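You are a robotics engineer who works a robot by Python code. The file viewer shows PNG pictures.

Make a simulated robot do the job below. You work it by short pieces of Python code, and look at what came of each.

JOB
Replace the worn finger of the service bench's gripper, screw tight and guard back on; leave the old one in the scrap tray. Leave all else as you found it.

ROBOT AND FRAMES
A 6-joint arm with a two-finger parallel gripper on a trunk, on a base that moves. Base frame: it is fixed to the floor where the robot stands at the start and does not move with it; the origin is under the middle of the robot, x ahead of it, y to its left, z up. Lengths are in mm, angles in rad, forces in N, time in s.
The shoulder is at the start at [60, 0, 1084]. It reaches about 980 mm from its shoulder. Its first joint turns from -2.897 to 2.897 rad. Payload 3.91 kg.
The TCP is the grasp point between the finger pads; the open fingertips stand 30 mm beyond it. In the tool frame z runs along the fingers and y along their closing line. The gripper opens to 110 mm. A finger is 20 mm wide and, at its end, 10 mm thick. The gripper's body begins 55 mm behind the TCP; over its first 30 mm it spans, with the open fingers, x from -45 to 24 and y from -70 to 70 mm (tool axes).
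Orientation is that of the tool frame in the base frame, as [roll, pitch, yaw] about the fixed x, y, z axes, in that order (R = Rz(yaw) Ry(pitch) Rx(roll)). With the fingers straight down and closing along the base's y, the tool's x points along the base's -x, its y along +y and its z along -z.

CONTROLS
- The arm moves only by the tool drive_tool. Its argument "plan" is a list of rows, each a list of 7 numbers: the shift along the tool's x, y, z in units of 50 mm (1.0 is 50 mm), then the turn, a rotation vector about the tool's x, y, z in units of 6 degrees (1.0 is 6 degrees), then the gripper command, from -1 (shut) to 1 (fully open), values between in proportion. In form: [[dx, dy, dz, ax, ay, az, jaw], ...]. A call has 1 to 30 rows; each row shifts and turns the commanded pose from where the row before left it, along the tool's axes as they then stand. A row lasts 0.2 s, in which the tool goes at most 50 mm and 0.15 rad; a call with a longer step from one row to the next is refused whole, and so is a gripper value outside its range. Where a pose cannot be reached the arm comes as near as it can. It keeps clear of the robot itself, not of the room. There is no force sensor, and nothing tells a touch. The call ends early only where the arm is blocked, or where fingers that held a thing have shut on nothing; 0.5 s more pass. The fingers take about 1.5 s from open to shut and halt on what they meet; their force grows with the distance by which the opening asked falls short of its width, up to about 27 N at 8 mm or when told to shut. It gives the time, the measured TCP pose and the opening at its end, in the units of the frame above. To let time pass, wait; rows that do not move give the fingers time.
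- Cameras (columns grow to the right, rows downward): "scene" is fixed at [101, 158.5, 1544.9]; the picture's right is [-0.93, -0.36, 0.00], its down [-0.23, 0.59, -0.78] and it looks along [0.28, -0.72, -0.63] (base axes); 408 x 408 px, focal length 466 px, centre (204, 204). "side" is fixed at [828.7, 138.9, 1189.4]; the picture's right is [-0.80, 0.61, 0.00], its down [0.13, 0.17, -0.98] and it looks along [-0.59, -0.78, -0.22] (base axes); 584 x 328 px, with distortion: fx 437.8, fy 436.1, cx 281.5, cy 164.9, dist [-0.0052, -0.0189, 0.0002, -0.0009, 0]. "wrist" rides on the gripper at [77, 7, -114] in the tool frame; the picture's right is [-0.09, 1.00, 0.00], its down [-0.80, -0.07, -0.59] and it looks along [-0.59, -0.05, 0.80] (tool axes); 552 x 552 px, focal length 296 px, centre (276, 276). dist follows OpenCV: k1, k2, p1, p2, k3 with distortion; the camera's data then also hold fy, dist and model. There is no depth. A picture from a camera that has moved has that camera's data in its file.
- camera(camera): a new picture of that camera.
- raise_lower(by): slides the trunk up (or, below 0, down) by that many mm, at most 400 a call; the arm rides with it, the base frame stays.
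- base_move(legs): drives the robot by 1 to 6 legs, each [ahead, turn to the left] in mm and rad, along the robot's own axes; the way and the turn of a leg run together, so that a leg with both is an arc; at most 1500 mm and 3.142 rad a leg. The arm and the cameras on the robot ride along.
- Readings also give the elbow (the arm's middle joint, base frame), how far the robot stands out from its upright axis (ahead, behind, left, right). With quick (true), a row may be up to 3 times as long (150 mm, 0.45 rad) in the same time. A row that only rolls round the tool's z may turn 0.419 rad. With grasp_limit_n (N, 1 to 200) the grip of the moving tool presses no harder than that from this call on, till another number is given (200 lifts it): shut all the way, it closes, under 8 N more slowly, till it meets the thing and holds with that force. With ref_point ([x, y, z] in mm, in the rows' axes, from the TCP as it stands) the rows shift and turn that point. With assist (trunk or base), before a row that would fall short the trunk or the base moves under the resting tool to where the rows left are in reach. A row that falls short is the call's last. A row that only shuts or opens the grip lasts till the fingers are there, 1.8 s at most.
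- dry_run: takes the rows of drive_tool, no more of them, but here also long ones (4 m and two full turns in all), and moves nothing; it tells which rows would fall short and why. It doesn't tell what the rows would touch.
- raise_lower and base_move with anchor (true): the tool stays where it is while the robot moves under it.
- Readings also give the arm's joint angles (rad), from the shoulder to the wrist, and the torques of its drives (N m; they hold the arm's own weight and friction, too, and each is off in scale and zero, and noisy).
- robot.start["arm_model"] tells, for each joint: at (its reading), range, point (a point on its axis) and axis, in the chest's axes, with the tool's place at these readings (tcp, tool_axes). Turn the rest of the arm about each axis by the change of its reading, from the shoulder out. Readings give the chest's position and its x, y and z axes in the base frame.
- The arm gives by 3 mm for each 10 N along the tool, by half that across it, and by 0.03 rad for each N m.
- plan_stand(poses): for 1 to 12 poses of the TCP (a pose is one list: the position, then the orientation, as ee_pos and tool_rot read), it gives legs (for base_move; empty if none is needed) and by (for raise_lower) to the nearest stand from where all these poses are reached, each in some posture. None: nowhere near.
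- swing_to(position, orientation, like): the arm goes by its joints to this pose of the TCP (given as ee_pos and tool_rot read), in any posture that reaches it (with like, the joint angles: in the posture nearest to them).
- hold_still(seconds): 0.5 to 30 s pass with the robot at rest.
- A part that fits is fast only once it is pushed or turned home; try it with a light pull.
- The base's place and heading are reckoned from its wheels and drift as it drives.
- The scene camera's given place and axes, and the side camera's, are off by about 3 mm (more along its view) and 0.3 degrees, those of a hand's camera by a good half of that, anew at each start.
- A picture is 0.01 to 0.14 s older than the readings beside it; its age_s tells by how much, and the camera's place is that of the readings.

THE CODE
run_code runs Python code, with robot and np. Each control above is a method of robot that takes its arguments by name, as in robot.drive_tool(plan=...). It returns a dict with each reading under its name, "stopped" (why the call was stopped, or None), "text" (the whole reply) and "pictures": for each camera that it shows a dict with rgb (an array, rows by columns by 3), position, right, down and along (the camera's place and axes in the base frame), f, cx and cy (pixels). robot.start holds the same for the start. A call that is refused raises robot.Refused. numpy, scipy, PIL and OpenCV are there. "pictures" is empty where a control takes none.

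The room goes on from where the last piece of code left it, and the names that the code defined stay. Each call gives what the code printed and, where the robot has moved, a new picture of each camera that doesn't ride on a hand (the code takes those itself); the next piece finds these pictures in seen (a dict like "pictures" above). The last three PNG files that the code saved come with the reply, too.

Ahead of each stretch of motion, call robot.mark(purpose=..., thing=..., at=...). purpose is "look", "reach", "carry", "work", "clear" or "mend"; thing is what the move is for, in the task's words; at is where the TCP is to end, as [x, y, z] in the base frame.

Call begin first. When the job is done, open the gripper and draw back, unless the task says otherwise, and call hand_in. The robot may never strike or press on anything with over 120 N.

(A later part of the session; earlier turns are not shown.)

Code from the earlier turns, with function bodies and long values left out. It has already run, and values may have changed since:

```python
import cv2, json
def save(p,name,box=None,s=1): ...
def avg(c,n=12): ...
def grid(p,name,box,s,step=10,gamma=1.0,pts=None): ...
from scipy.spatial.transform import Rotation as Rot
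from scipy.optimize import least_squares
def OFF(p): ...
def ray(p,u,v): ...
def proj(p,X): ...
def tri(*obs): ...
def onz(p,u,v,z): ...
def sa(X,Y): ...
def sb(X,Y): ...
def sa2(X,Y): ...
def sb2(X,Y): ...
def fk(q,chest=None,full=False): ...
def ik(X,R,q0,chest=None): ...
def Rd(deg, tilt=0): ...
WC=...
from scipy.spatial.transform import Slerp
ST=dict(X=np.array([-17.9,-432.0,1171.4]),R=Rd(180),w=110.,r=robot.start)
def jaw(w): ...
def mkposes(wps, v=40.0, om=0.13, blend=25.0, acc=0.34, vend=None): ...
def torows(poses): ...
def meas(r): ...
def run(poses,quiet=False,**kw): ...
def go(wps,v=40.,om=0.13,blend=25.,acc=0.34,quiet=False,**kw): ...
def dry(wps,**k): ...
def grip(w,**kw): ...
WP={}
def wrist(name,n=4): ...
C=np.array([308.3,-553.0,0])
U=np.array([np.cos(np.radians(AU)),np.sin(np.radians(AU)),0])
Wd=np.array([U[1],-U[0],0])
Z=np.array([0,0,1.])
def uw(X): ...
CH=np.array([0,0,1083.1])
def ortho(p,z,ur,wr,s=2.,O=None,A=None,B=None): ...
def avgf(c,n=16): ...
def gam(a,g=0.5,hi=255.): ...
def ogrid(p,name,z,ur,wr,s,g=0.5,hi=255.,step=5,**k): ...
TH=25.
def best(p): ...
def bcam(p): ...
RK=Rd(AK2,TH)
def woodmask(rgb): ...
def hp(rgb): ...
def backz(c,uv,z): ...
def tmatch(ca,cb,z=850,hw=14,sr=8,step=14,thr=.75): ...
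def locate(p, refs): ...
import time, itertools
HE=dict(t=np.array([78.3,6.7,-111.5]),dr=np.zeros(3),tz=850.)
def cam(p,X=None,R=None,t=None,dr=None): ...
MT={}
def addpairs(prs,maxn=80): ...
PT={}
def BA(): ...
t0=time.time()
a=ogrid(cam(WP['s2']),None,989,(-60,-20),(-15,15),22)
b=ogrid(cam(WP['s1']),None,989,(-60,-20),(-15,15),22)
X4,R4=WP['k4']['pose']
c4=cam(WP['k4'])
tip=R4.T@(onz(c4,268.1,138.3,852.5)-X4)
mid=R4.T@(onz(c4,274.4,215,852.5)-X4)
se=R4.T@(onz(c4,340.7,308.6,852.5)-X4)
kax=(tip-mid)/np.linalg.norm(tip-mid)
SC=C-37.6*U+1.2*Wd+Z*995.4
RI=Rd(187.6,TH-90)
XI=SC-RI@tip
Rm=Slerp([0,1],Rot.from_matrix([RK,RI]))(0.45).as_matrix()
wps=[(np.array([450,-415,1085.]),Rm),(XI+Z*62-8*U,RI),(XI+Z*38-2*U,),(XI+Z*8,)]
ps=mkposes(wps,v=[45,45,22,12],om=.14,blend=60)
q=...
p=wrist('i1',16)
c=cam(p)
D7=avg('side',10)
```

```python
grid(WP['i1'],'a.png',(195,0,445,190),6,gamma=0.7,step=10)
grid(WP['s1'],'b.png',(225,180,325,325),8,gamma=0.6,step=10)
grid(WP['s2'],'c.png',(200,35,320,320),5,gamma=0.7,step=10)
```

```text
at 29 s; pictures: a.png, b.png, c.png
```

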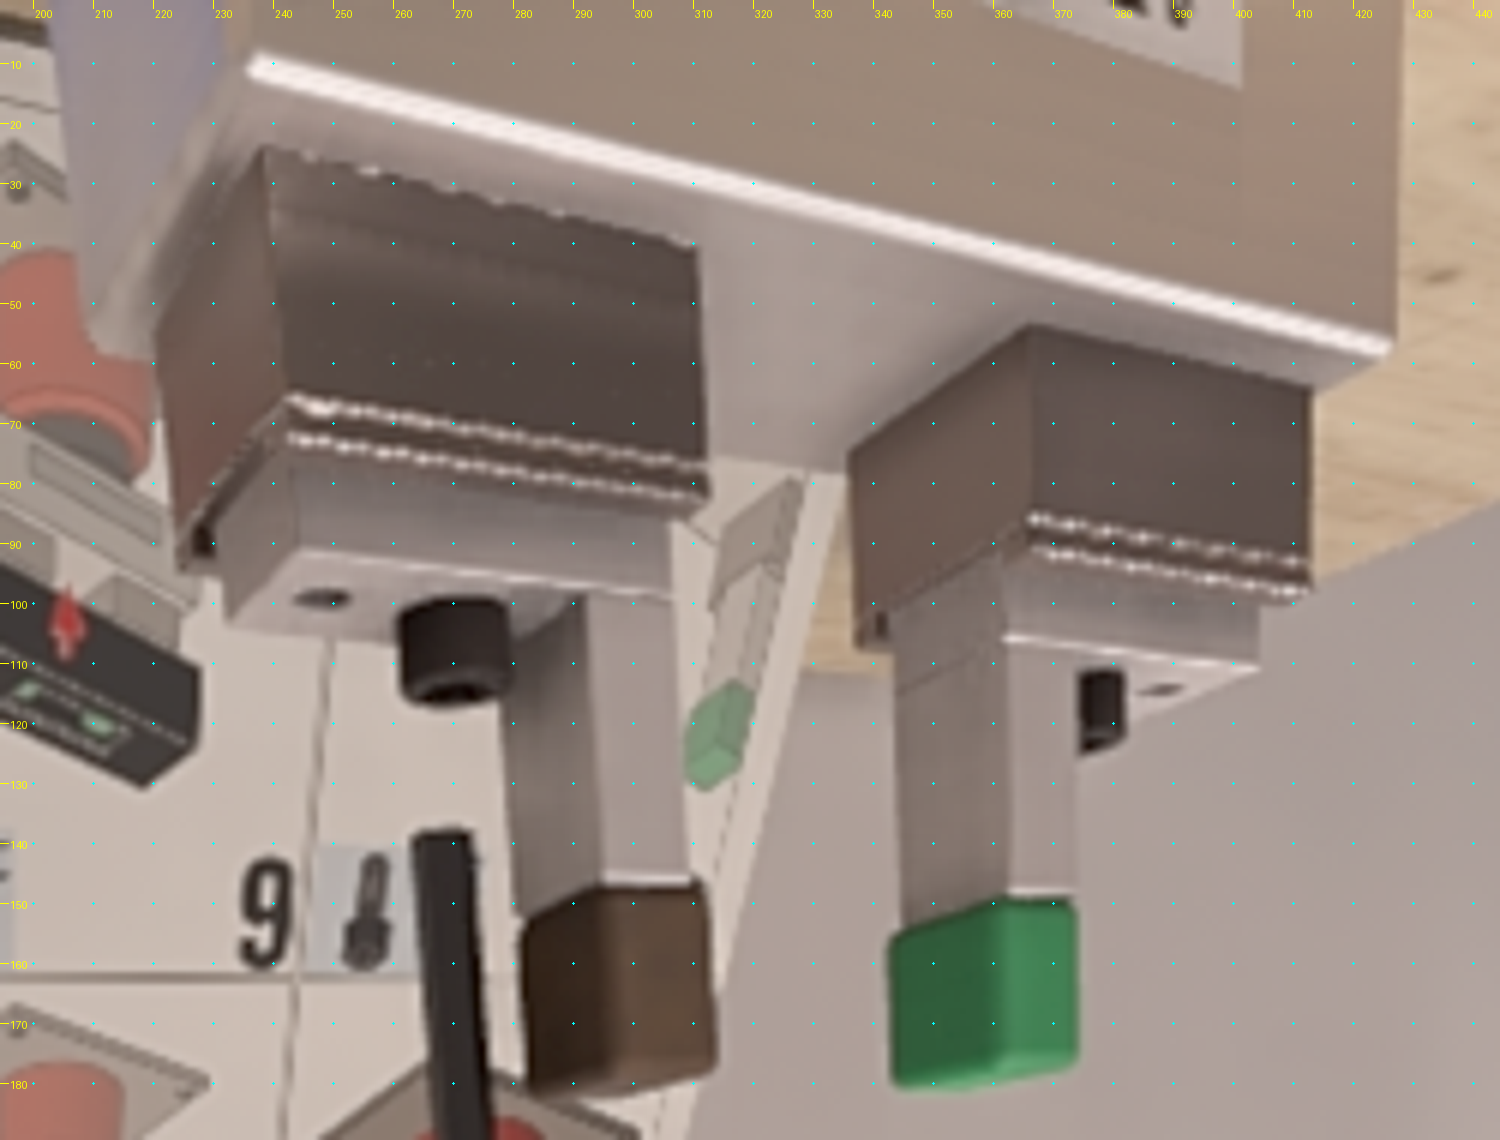

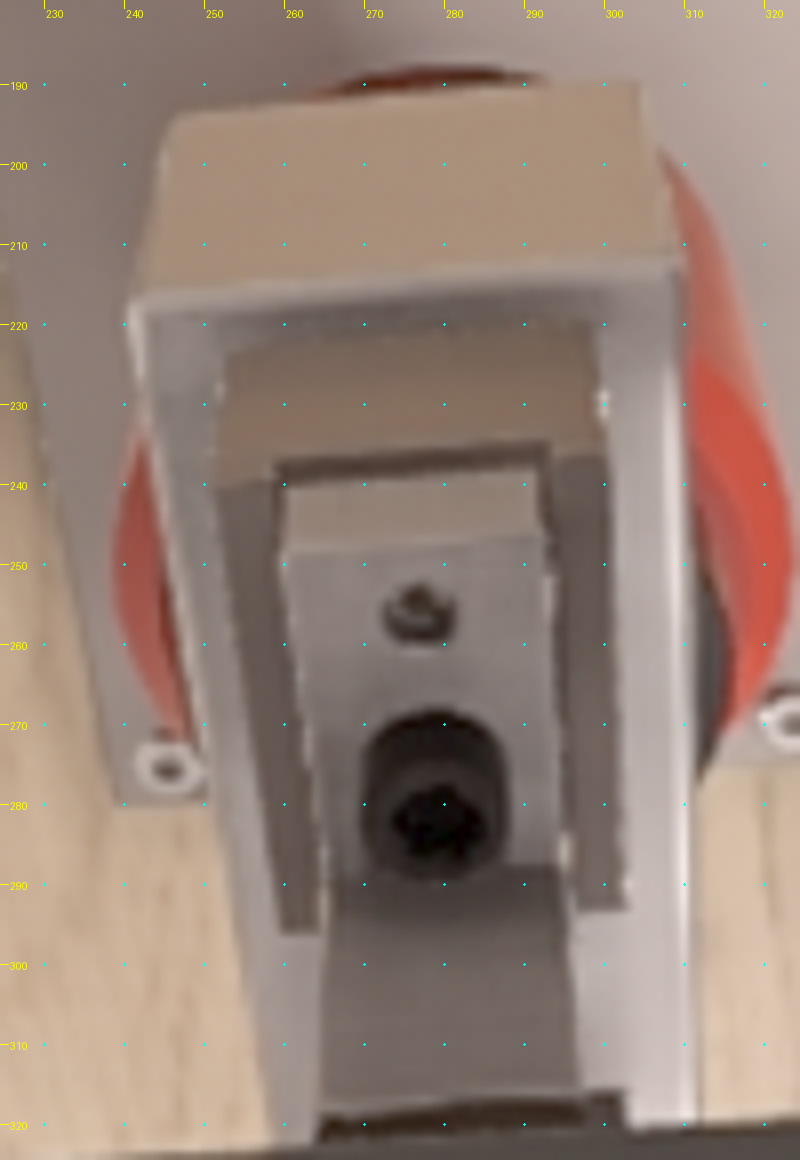

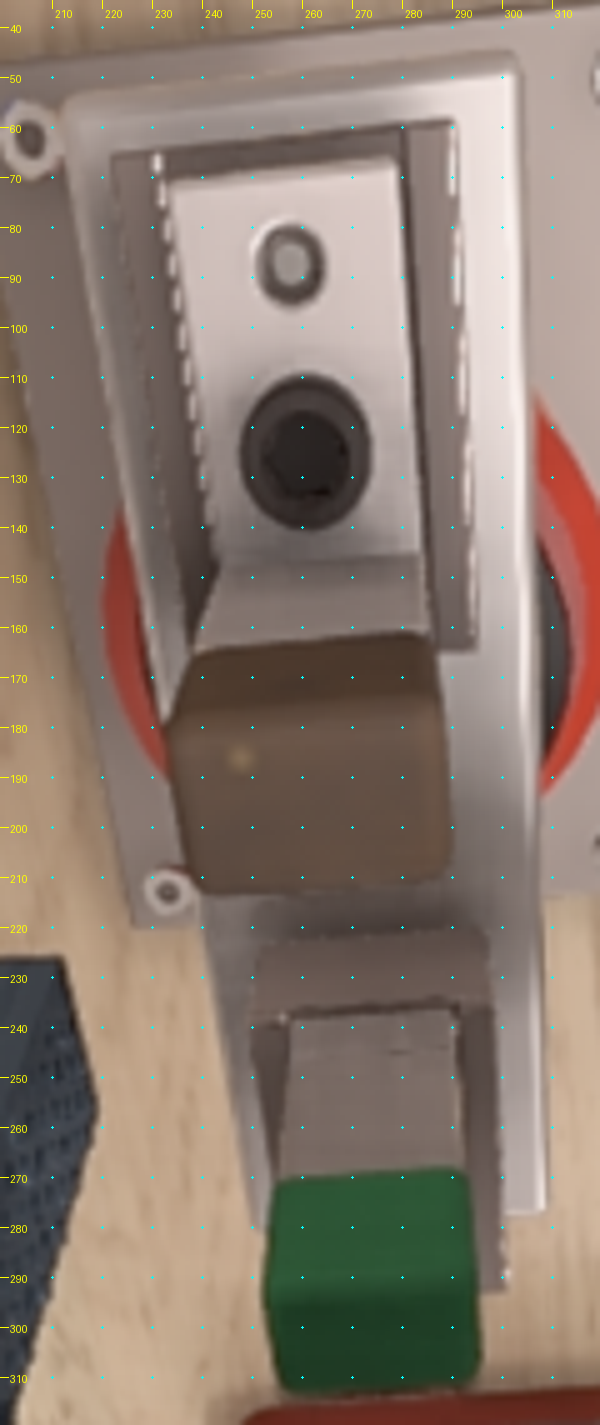

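```python
def I1(X,Y):return('i1',195+X/6-.5,Y/6-.5)
def S1_(X,Y):return('s1',225+X/8-.5,180+Y/8-.5)
def S2_(X,Y):return('s2',200+X/5-.5,35+Y/5-.5)
PT.update(dowel=[('i1',248.2,99.2),S1_(419,613),S2_(291,265)],screw=[('i1',270.7,114.6),S1_(437,824),S2_(306,455)],
 f1=[('i1',244.2,90.7),S1_(544,533),S2_(395,157)],f2=[('i1',231.8,103.8),S1_(281,550),S2_(168,181)],
 r1=[I1(286,432),S1_(607,454),S2_(456,118)],r2=[I1(711,498),S1_(628,908),S2_(479,651)],r3=[I1(178,572),S1_(215,485),S2_(109,153)],
 b1=[I1(265,143),S1_(592,322)],b2=[I1(154,335),S1_(228,352)],post=[I1(586,592),S1_(559,863),S2_(420,552)],
 o1=[I1(1313,593),S2_(508,1291)],o2=[I1(1032,549),S2_(493,1005)],o3=[I1(1031,323),S2_(487,924)],o4=[I1(848,456),S2_(258,942)],o5=[I1(856,648),S2_(251,1023)])
BA()
PX={}
def showpts():
    for k,ob in PT.items():
        X,e=tri(*[(cam(WP[n]),u,v) for n,u,v in ob]);PX[k]=X;print(k,uw(X),e)
showpts()
X4,R4=WP['k4']['pose'];c4=cam(WP['k4']);tip=R4.T@(onz(c4,268.1,138.3,HE['tz']+2.5)-X4)
X,R=WP['i1']['pose'];print(tip,uw(X+R@tip),X+R@tip-PX['screw'])
```

```text
t [  76.6     6.31 -109.11] dr [ 0.06  0.04 -0.21] tz 849.39 sd [0.52 0.39 0.63 0.11 0.11 0.14 0.5 ] cost 288.39789899112264 2164
g1 d [-0.09  0.06 -0.21  0.02  0.01  0.02] vs cmd [0.78 0.19 0.58]
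g2 d [-0.25  0.59 -0.01  0.02  0.03  0.02] vs cmd [ 0.8  -0.63  0.3 ]
g3 d [ 0.19 -0.18 -0.41  0.   -0.01  0.03] vs cmd [-0.18 -0.42  0.38]
g4 d [ 0.85  0.17  0.07 -0.01 -0.03 -0.05] vs cmd [1.16 0.08 1.05]
g6 d [ 0.21  0.13  0.18 -0.   -0.01  0.  ] vs cmd [ 0.41 -1.66  0.24]
i1 d [ 0.11  0.04  0.42 -0.01 -0.   -0.01] vs cmd [ 0.22 -1.37  1.07]
k1 d [ 0.06 -0.53  0.23 -0.03  0.05 -0.03] vs cmd [ 0.58 -0.57 -0.83]
k2 d [-0.23  0.27  0.72  0.02 -0.04  0.07] vs cmd [ 0.69 -0.99  0.67]
k3 d [-0.09  0.39 -0.35 -0.    0.01 -0.02] vs cmd [ 0.   -0.33  0.17]
k4 d [ 0.02 -0.24 -0.24  0.04 -0.    0.  ] vs cmd [ 0.76 -0.82  0.99]
k5 d [ 0.25  0.06 -0.66 -0.01 -0.02 -0.  ] vs cmd [ 1.16 -0.94 -0.52]
s1 d [-0.48 -0.58 -0.26  0.02  0.01 -0.01] vs cmd [ 1.35 -1.07 -1.  ]
s2 d [-0.36 -0.23  0.78 -0.04 -0.   -0.02] vs cmd [0.5  0.01 0.33]
dowel [-48.25   1.38 988.58] [0.09 0.17 0.16]
screw [-36.82   1.26 994.67] [0.04 0.07 0.07]
f1 [-53.57  -6.54 988.54] [0.08 0.11 0.15]
f2 [-53.68   9.26 988.54] [0.06 0.06 0.05]
r1 [-55.48 -10.88 982.9 ] [0.11 0.16 0.12]
r2 [-18.88 -10.97 982.83] [0.15 0.08 0.19]
r3 [-55.52  13.59 983.19] [0.1  0.2  0.17]
b1 [-55.37 -11.03 964.9 ] [0.11 0.11]
b2 [-55.62  13.63 965.57] [0.06 0.06]
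post [-28.43  -6.37 989.03] [0.03 0.11 0.13]
o1 [ 52.22 -11.2  983.05] [0.04 0.04]
o2 [ 15.52 -10.92 982.9 ] [0. 0.]
o3 [ 15.29 -11.41 965.31] [0.04 0.04]
o4 [ 15.38  13.52 965.52] [0.18 0.18]
o5 [ 15.45  13.17 983.09] [0.03 0.03]
[43.64 -0.2  52.69] [ -38.67    2.47 1005.46] [ 0.41 -2.16 10.79]
at 29 s; pictures: none, as the robot has not moved
```

```python
def gray(p): return np.sqrt(np.asarray(p['rgb'],np.float32).mean(2))
def locpts(p,ref,Xs,hw=7,sr=6,show=False,init=None):
    X0,R0_=best(p);ca=cam(ref);c0=cam(p,X0,R0_);A=gray(ref);B=gray(p);P3=[];uv=[]
    for X in Xs:
        a=proj(ca,X)[0];b=proj(c0,X)[0]
        T=cv2.getRectSubPix(A,(2*hw+1,2*hw+1),tuple(map(float,a)))
        for it in range(2):
            s_=sr if it==0 else 2
            Sx=cv2.getRectSubPix(B,(2*(hw+s_)+1,)*2,tuple(map(float,b)))
            c=cv2.matchTemplate(Sx,T,cv2.TM_CCOEFF_NORMED);j,i=np.unravel_index(c.argmax(),c.shape)
            if c[j,i]<.85 or min(i,j)<1 or max(i,j)>2*s_-1:b=None;break
            g=np.array([c[j,i+1]-c[j,i-1],c[j+1,i]-c[j-1,i]])/2;xy=(c[j+1,i+1]+c[j-1,i-1]-c[j+1,i-1]-c[j-1,i+1])/4
            Hs=np.array([[c[j,i+1]+c[j,i-1]-2*c[j,i],xy],[xy,c[j+1,i]+c[j-1,i]-2*c[j,i]]])
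            b=b+[i-s_,j-s_]-np.clip(np.linalg.solve(Hs,g),-1,1)
        if b is not None:P3.append(X);uv.append(b)
    P3=np.array(P3);uv=np.array(uv)
    mk=lambda z:(X0+z[:3],Rot.from_rotvec(np.radians(z[3:])).as_matrix()@R0_)
    s=least_squares(lambda z:np.r_[(proj(cam(p,*mk(z)),P3)-uv).ravel()/.25,z[:3]/.6,z[3:]/.06],np.zeros(6),loss='soft_l1')
    print('n',len(uv),'res px',np.median(np.abs(s.fun[:-6]))*.25,'d',s.x,'vs cmd',mk(s.x)[0]-p['cmd'][0]);p['pose']=mk(s.x);return p['pose']
FP=[v for k,v in PX.items() if k not in('screw','f2','r3','o5','r2')]
SC=PX['screw'].copy()
robot.mark(purpose='carry',thing='hex key',at=list(ST['X']+[-.4,2,-14]))
go([(ST['X']+[-.41,2.0,-9.0],)],v=6)
p=wrist('i2',8);X,R=locpts(p,WP['i1'],FP);print('tip-screw',X+R@tip-SC)
grid(p,'b.png',(235,105,305,165),14,gamma=0.55,step=5,pts=proj(cam(p),[SC,X+R@tip]))
```

```text
t 29.9 pos [ 266.  -590.4 1058.7] err [-0.14 -0.45  1.47] rot err deg [ 0.11 -0.02  0.01] w 5.0 
   q [1.534, 0.761, 0.0, 1.485, 1.169, 1.372, -2.227] tq [0.41, -26.77, -1.19, -8.65, 0.67, 0.53, -0.19] chest z 1083.1
i2 cam in tool [  77.25    5.92 -113.28]
n 10 res px 0.1591167547542085 d [ 0.62  0.22  0.32 -0.02 -0.01 -0.03] vs cmd [ 1.01 -0.78  1.5 ]
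tip-screw [0.8  0.42 2.23]
at 30 s; pictures: scene, side, b.png
```

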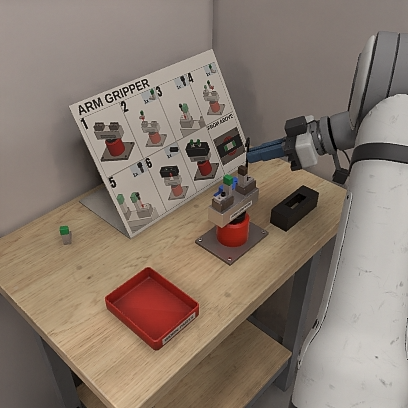

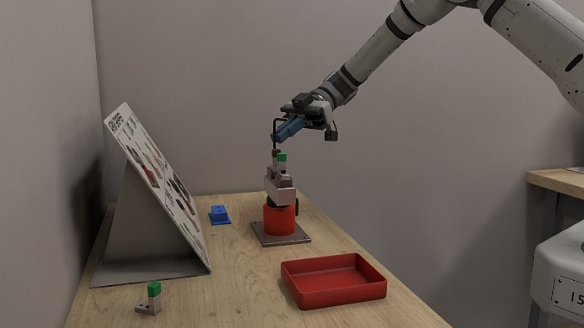

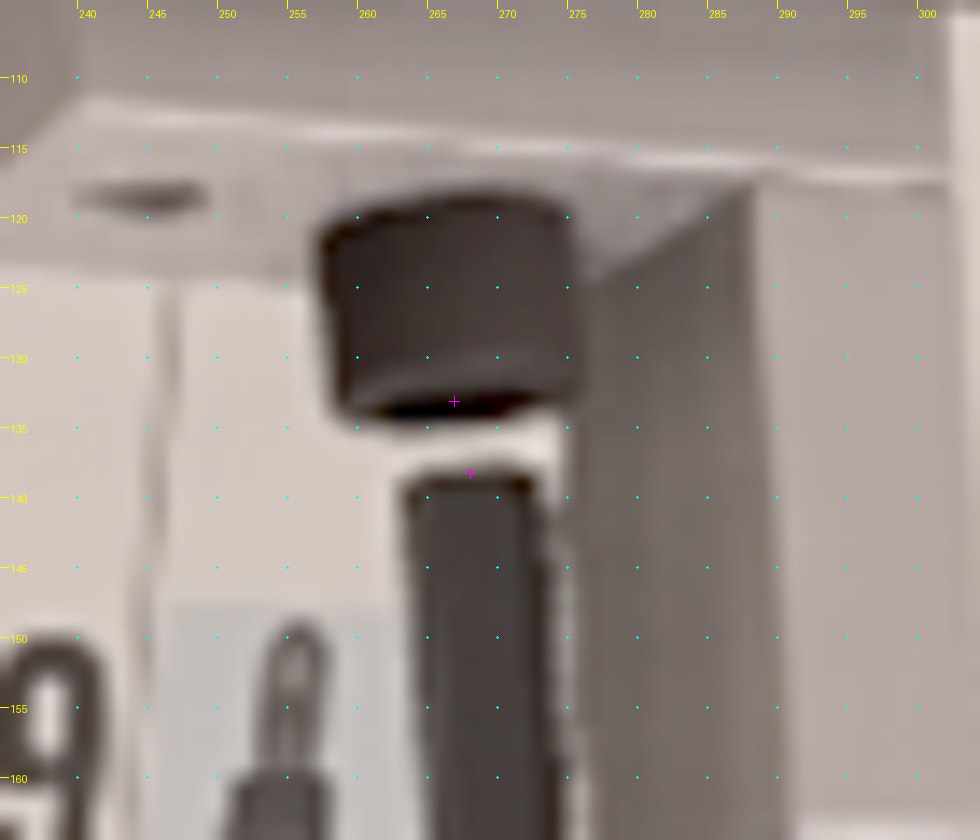

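```python
D8=avg('side',10);S8=avg('scene',10)
def UW(u,w,z):return C+u*U+w*Wd+z*Z
u0=-1.65;w0=1.25
X,R=WP['i2']['pose'];T=X+R@tip
pts=[T+Z*k for k in (5,15,30,40,75,85)]+[UW(2*u0+36.82,w0-.1,991.6),UW(u0+21.8,w0,1016),UW(u0-21.8,w0,1016)]+[PX[k] for k in ('r1','b1','o1','o3','r2')]
grid(D8,'a.png',(258,112,298,182),15,gamma=0.7,pts=proj(D8,pts),step=5)
grid(S8,'b.png',(215,130,265,205),14,gamma=0.7,pts=proj(S8,pts),step=5)
def cen(p,row,c0,c1):
    g=(p['rgb'][row,c0:c1+1].astype(float).mean(1)/255)**2.2;bg=np.linspace(g[0],g[-1],len(g));d=np.clip(1-g/bg,0,1);return (d*np.arange(c0,c1+1)).sum()/d.sum()
for row in (122,124,126,144,146):print(row,cen(D8,row,269,277))
print(proj(D8,pts[:9]))
```

```text
122 273.9634947059081
124 273.96502690347216
126 273.9638981183853
144 273.98048559207933
146 273.988328227806
[[273.04 158.54]
 [273.02 153.89]
 [272.99 146.86]
 [272.97 142.15]
 [272.91 125.49]
 [272.89 120.68]
 [281.97 170.66]
 [280.17 157.16]
 [274.77 153.08]]
at 30 s; pictures: a.png, b.png
```

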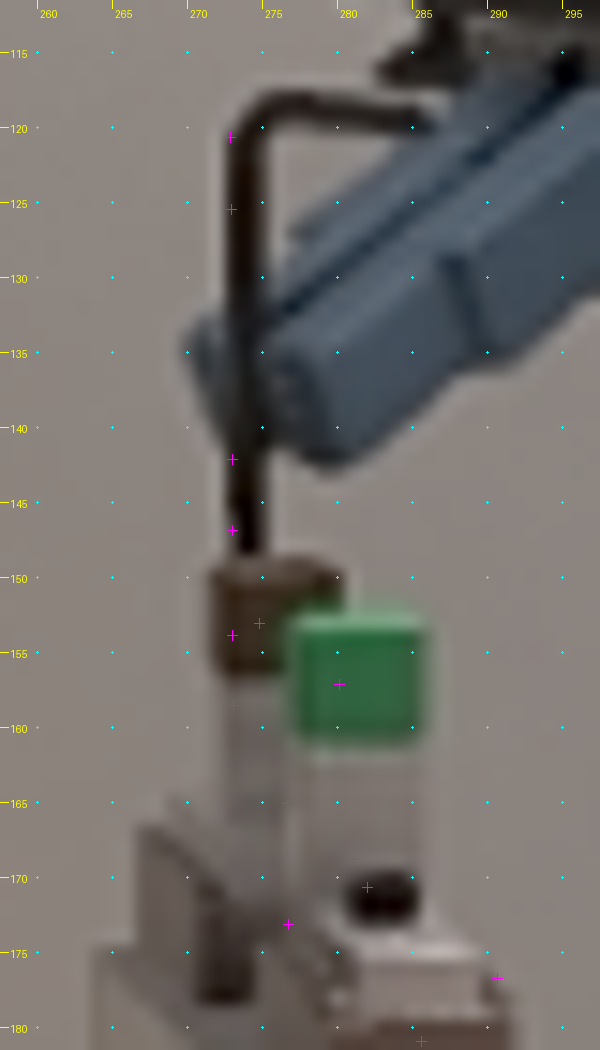

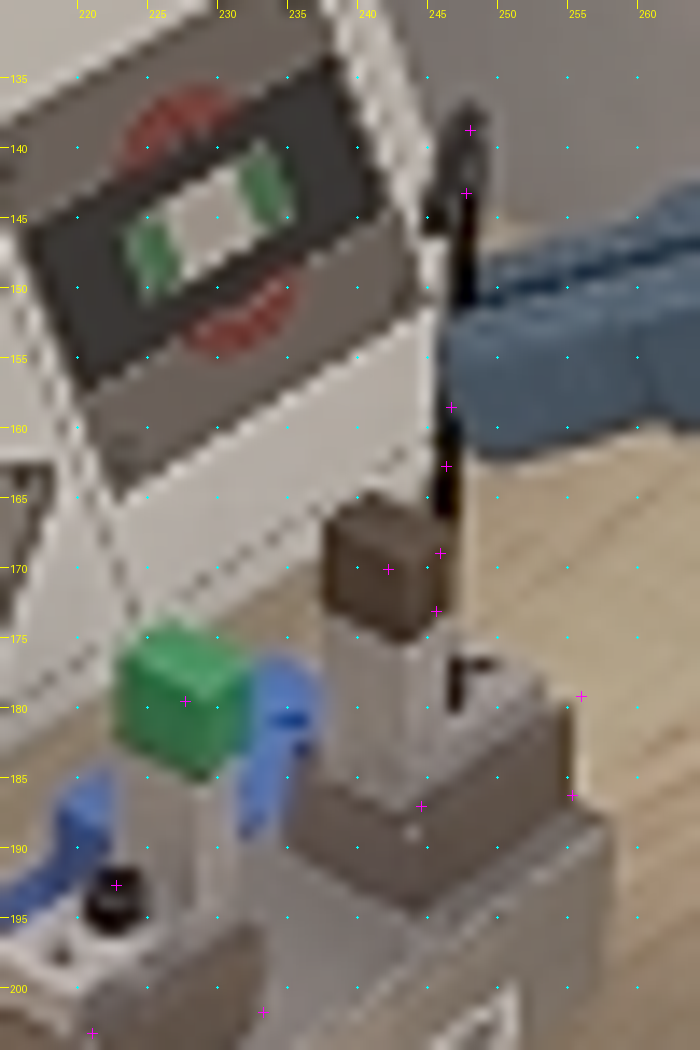

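```python
A=ST['X']+[-.7,-.35,0]
robot.mark(purpose='work',thing='hex key',at=list(A-6*Z))
run([(A-Z*d,RI,0) for d in (.6,1.4,2.2,3,4,5,6)])
p=wrist('i3',8);X,R=locpts(p,WP['i1'],FP);print('tip-screw',X+R@tip-SC)
grid(p,'b.png',(235,115,305,175),14,gamma=0.55,step=5,pts=proj(cam(p),[SC,X+R@tip]))
a=np.hstack([gam(WP[n]['rgb'][100:330,220:350],.6) for n in('i2','i3')]);save(a,'a.png',None,4)
```

```text
t 31.8 pos [ 265.1 -591.1 1053.3] err [-0.34 -0.8   2.07] rot err deg [ 0.02 -0.26 -0.14] w 5.0 
   q [1.538, 0.771, 0.0, 1.487, 1.173, 1.374, -2.239] tq [0.22, -24.03, -0.64, -7.79, -0.11, 0.07, -0.15] chest z 1083.1
i3 cam in tool [  77.82    7.45 -113.2 ]
n 8 res px 0.20387512846014033 d [-0.19  0.27  0.23 -0.07  0.01 -0.01] vs cmd [-0.49 -0.32  1.72]
tip-screw [-1.15  0.44 -3.44]
at 32 s; pictures: scene, side, b.png, a.png
```

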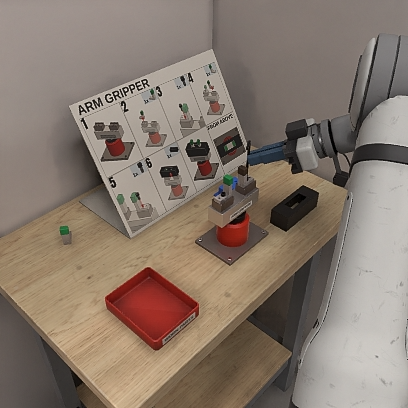

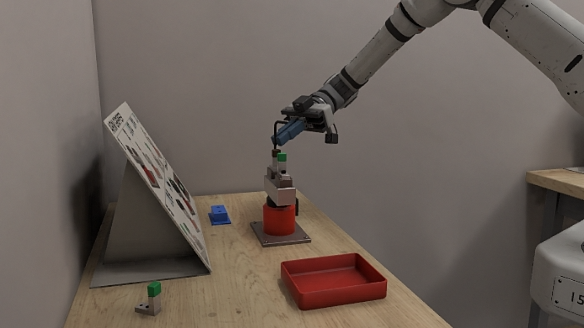

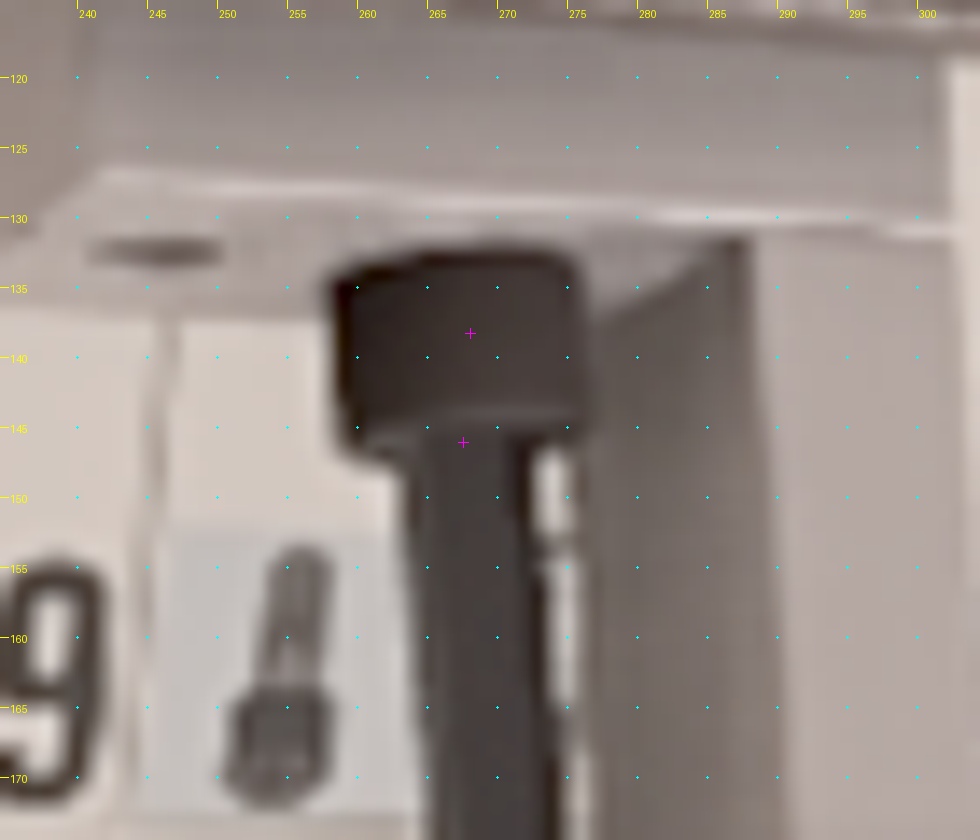

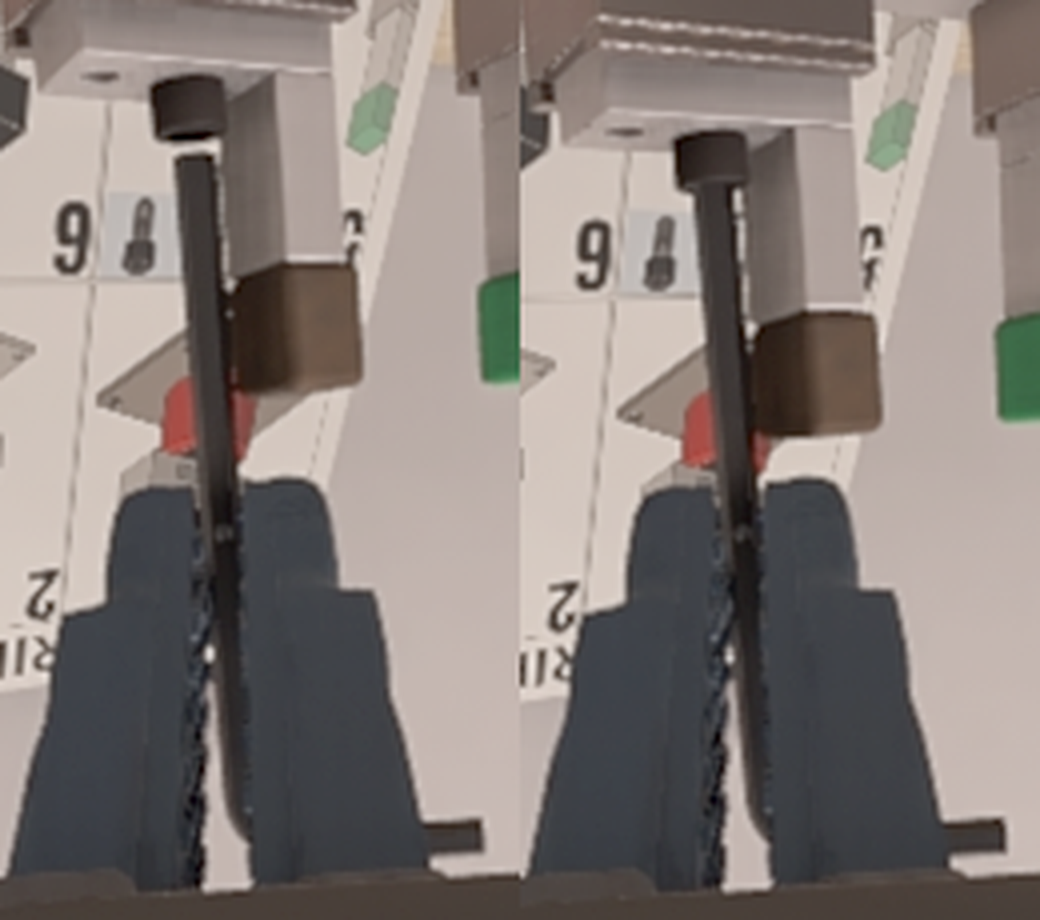

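```python
robot.mark(purpose='clear',thing='hex key',at=list(ST['X']))
grip(15)
p=wrist('i4',8);X,R=locpts(p,WP['i1'],FP)
a=np.hstack([gam(WP[n]['rgb'][100:330,220:370],.6) for n in('i3','i4')]);save(a,'a.png',None,4)
D9=avg('side',6);grid(D9,'b.png',(250,105,310,182),12,gamma=0.7,step=5)
```

```text
t 32.8 pos [ 265.2 -589.6 1051.4] err [-0.24  0.7   0.17] rot err deg [-0.09  0.19  0.03] w 15.0 
   q [1.536, 0.77, 0.0, 1.489, 1.168, 1.367, -2.239] tq [-0.54, -26.95, -0.44, -8.92, 0.54, 0.47, -0.15] chest z 1083.0
i4 cam in tool [  76.79    6.15 -115.06]
n 8 res px 0.20463414678394543 d [ 0.03 -0.32  0.04 -0.06  0.   -0.03] vs cmd [-0.37 -0.37  0.34]
at 33 s; pictures: scene, side, a.png, b.png
```

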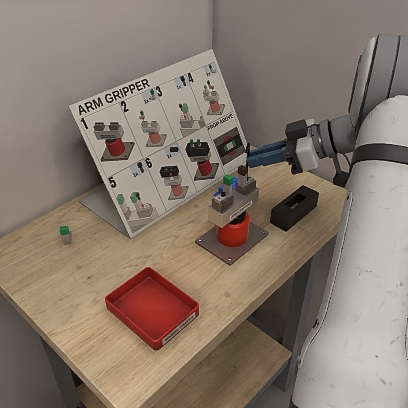

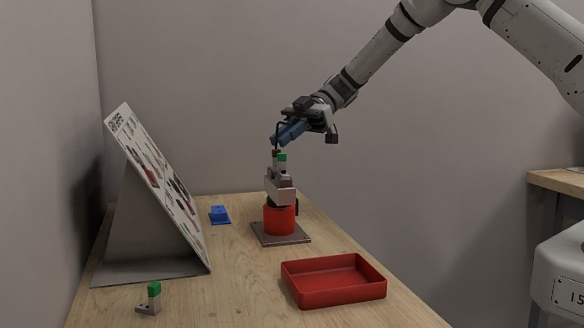

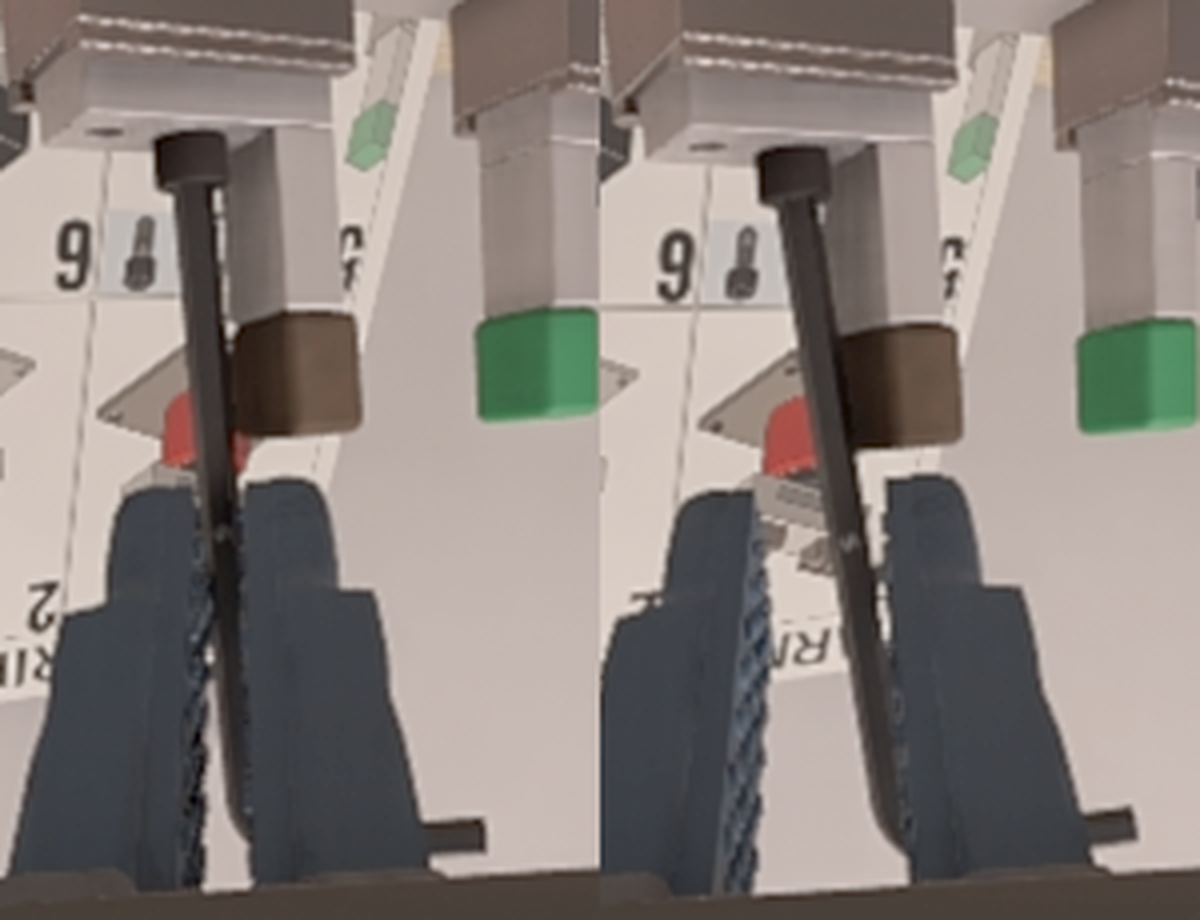

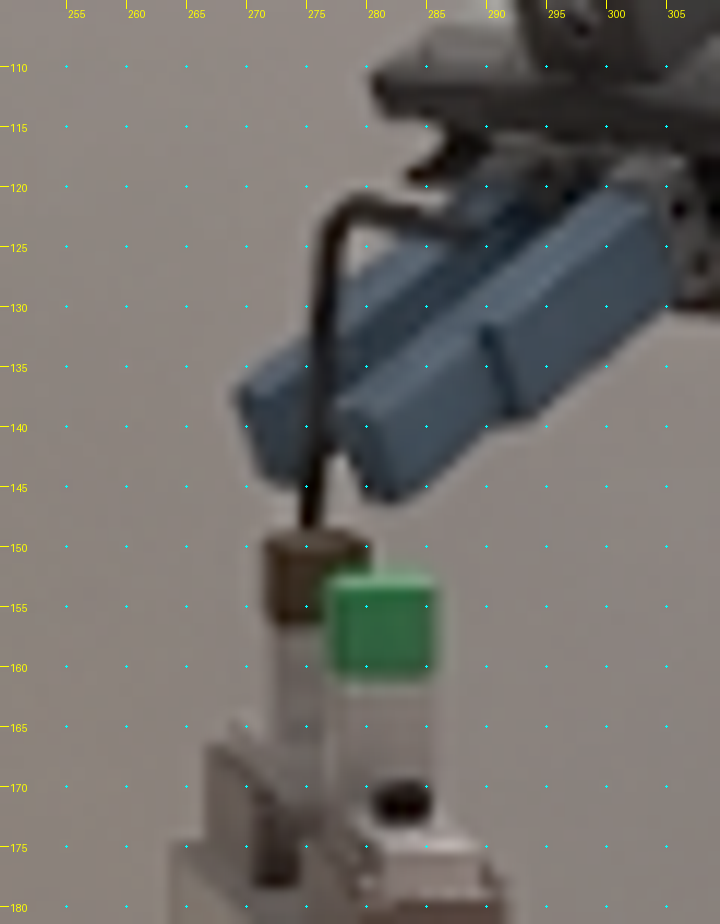

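```python
grip(25)
p=wrist('i5',8);X,R=locpts(p,WP['i1'],FP)
a=np.hstack([gam(WP[n]['rgb'][100:330,220:370],.6) for n in('i4','i5')]);save(a,'a.png',None,4)
D9=avg('side',6);grid(D9,'b.png',(250,105,310,182),12,gamma=0.7,step=5)
S9=avg('scene',6);grid(S9,'c.png',(215,130,265,205),14,gamma=0.7,step=5)
```

```text
t 33.6 pos [ 265.2 -589.7 1051.3] err [-0.24  0.6   0.07] rot err deg [-0.09  0.19  0.03] w 24.8 
   q [1.536, 0.77, 0.0, 1.489, 1.168, 1.367, -2.239] tq [0.08, -26.69, -0.91, -9.26, 0.59, 0.53, -0.18] chest z 1083.1
i5 cam in tool [  76.79    6.15 -115.06]
n 7 res px 0.3062957043783854 d [-0.15 -0.14  0.3  -0.15  0.   -0.02] vs cmd [-0.56 -0.25  0.53]
at 34 s; pictures: scene, side, a.png, b.png, c.png
```

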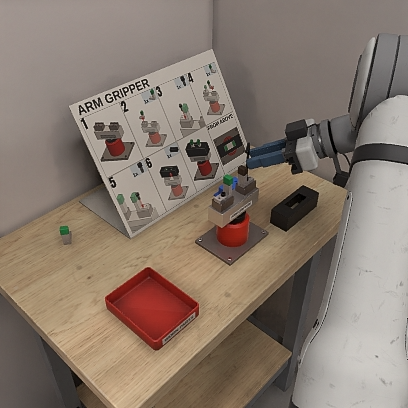

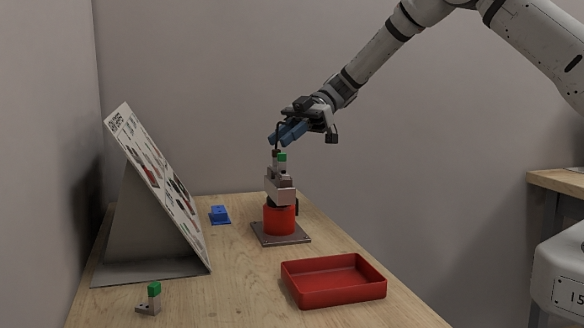

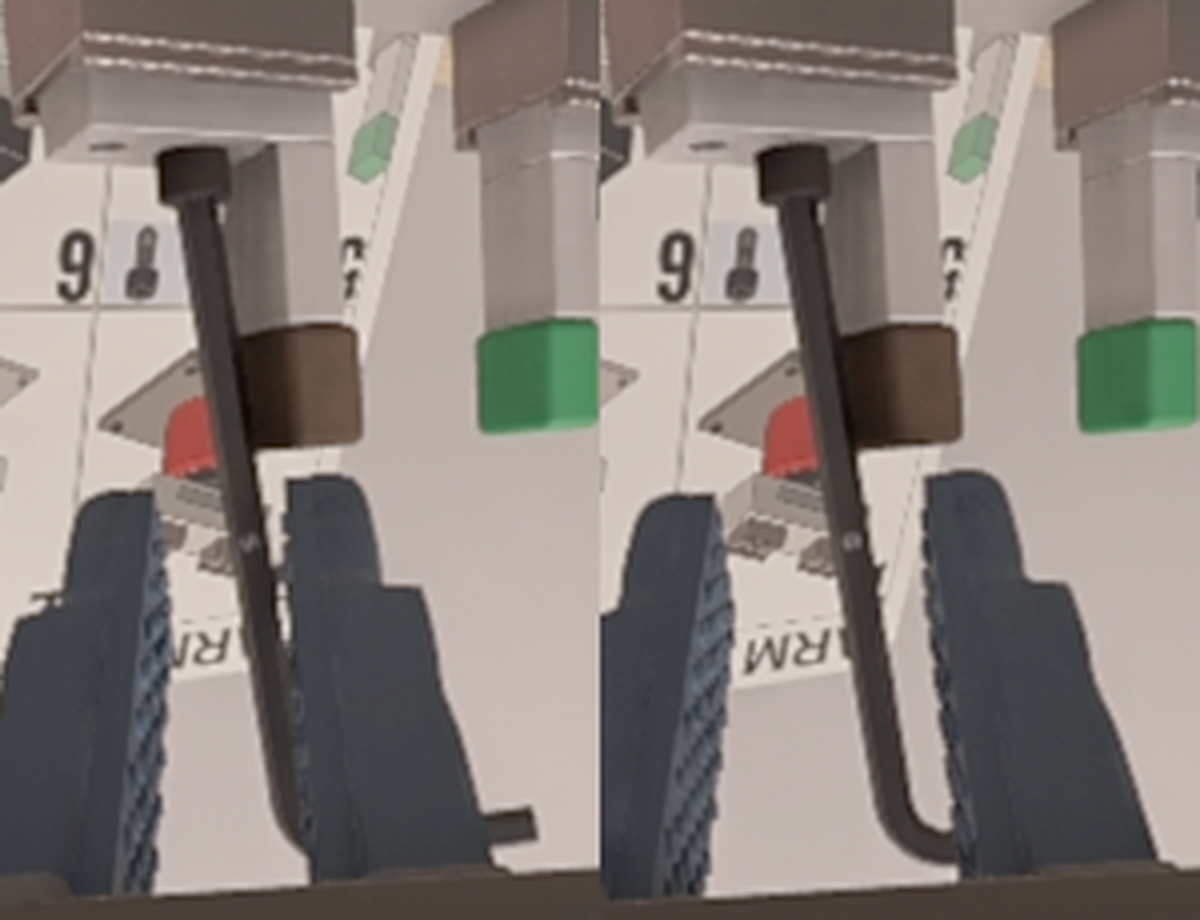

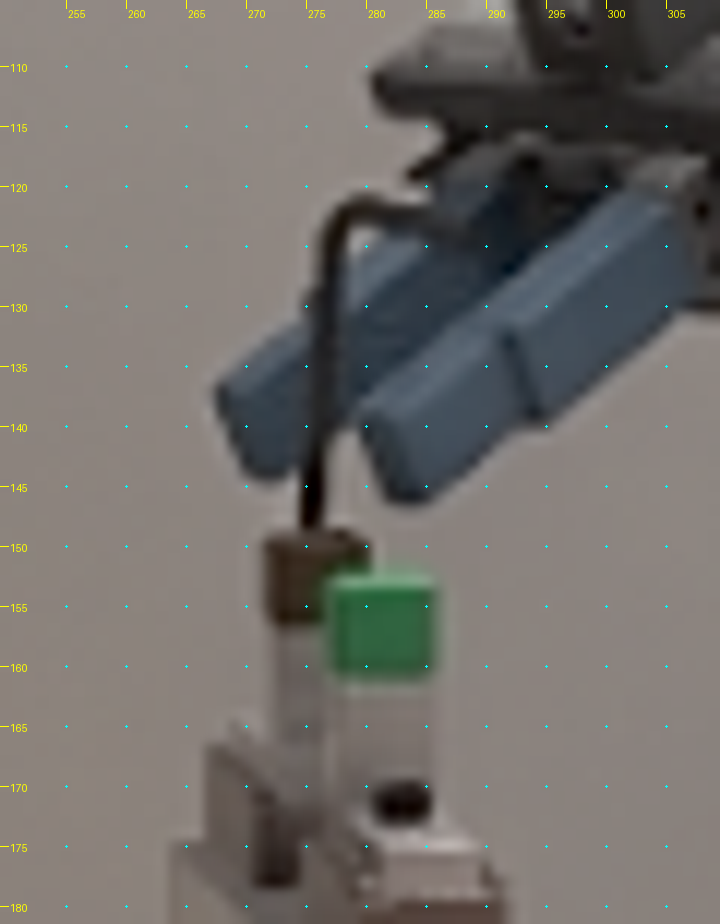

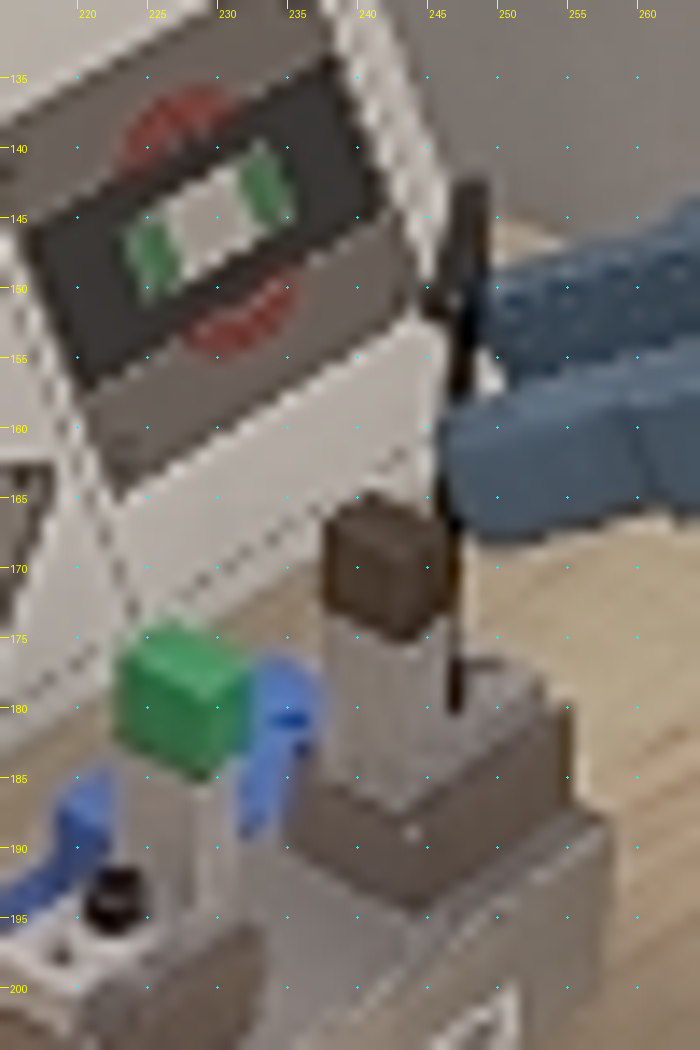

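```python
KL,KS=93.2,33.2
def keyframe(az,t1,t2):
    # columns: short-leg direction, normal, long-leg direction (corner -> tip); t1 leans the top toward the short leg
    return Rd(az)@Rot.from_euler('yx',[-t1,t2],degrees=True).as_matrix()
def keypts(T,K,n=12): return np.vstack([T-np.outer(np.linspace(0,KL,n),K[:,2]),T-KL*K[:,2]+np.outer(np.linspace(0,KS,n//2)[1:],K[:,0])])
def ldist(c,A,B,uv):
    a,b=proj(c,[A,B]);d=(b-a)/np.linalg.norm(b-a);return [d[0]*(q[1]-a[1])-d[1]*(q[0]-a[0]) for q in uv]
T0=SC-3.4*Z;c5=cam(WP['i5'])
def f(z):
    K=keyframe(*z);Cn=T0-KL*K[:,2]
    return np.r_[ldist(c5,T0,Cn,[(269.7,151),(282.7,235),(292.5,297)]),ldist(D9,T0,Cn,[(275.3-1.03,148),(277.1-1.03,127)]),(proj(S9,Cn+KS*K[:,0])[0,0]-proj(S9,Cn)[0,0])-(245.5-248.2)]
s=least_squares(f,[97.6,5,0]);print(s.x,s.fun);K0=keyframe(*s.x)
def fdist(X,R,w,P):
    L=(P-X)@R;d=1e9
    for lo,hi in [((-10,w/2,-55),(10,w/2+16,30)),((-10,-w/2-16,-55),(10,-w/2,30)),((-45,-70,-110),(24,70,-55)),((55,-20,-145),(105,30,-100))]:
        d=min(d,np.linalg.norm(np.maximum(0,np.maximum(np.array(lo)-L,L-np.array(hi))),axis=1).min())
    return d
TIPA=np.array([-6.,0,95.])
XA=T0-K0@TIPA
ft=lambda P,R:P-R@np.array([0,0,30.])
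sl=Slerp([0,1],Rot.from_matrix([RI,K0]));hh=np.array([np.cos(np.radians(7.6)),np.sin(np.radians(7.6)),0])
R1=sl(.6).as_matrix()
wps=[(ST['X']-22*RI[:,2],RI),(ft(SC*[1,1,0]+Z*1106-24*hh+[0,8,0],R1),R1),(XA-45*K0[:,2],K0,22)]
ps=mkposes(wps,v=30,om=.145,blend=20);KP=keypts(T0,K0,40);q=ST['r']['joint angles']
for X,R,w in ps:
    q,e=ik(X,R,q,CH);print(round(fdist(X,R,w,KP),1),q,round(e,1))
```

```text
[98.5   5.36 -0.85] [-0.75 -0.13  0.12 -0.15  0.06 -0.  ]
10.3 [ 1.55  0.77  0.    1.48  1.16  1.38 -2.24] 0.0
16.0 [ 1.56  0.74  0.    1.49  1.15  1.38 -2.2 ] 0.0
14.5 [ 1.55  0.68  0.    1.55  1.14  1.28 -2.09] 0.0
10.1 [ 1.54  0.62  0.    1.59  1.12  1.19 -1.96] 0.0
4.3 [ 1.52  0.57  0.    1.63  1.08  1.1  -1.82] 0.0
6.1 [ 1.5   0.52  0.    1.65  1.02  1.02 -1.65] 0.0
9.1 [ 1.47  0.48  0.    1.66  0.93  0.95 -1.46] 0.0
13.1 [ 1.44  0.44  0.    1.65  0.82  0.9  -1.25] 0.0
17.4 [ 1.4   0.42  0.    1.64  0.69  0.87 -1.02] 0.0
19.6 [ 1.37  0.41  0.    1.62  0.54  0.86 -0.78] 0.0
20.0 [ 1.33  0.41  0.    1.59  0.4   0.87 -0.54] 0.0
19.3 [ 1.29  0.42  0.    1.55  0.27  0.91 -0.32] 0.0
18.2 [ 1.25  0.45  0.    1.5   0.16  0.98 -0.11] 0.0
18.4 [1.21 0.48 0.   1.44 0.06 1.06 0.08] 0.0
19.4 [1.19 0.5  0.   1.39 0.01 1.13 0.19] 0.0
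20.1 [ 1.18  0.52  0.    1.37 -0.01  1.16  0.24] 0.0
at 34 s; pictures: none, as the robot has not moved
```

```python
wps=[(ST['X']-28*RI[:,2],RI),(ft(SC*[1,1,0]+Z*1106-32*hh+[0,6,0],R1),R1),(XA-42*K0[:,2],K0,20)]
ps=mkposes(wps,v=30,om=.145,blend=20);print(min(fdist(X,R,w,KP) for X,R,w in ps))
robot.mark(purpose='reach',thing='hex key',at=list(XA))
run(ps)
p=wrist('a1',8);save(p,'a.png',(0,0,552,345),2.5)
grid(p,'b.png',(230,120,320,260),7,gamma=0.6,pts=proj(cam(p),keypts(T0,K0)))
```

```text
10.324910796691142
t 37.3 pos [ 291.9 -570.3 1127.8] err [ 1.23 -1.05  0.7 ] rot err deg [-0.16  0.17  0.06] w 21.7 
   q [1.182, 0.522, 0.0, 1.367, -0.014, 1.159, 0.246] tq [0.05, -22.97, -0.68, -10.13, -0.35, -0.2, -0.25] chest z 1083.1
a1 cam in tool [  77.76    7.25 -114.61]
at 37 s; pictures: scene, side, a.png, b.png
```

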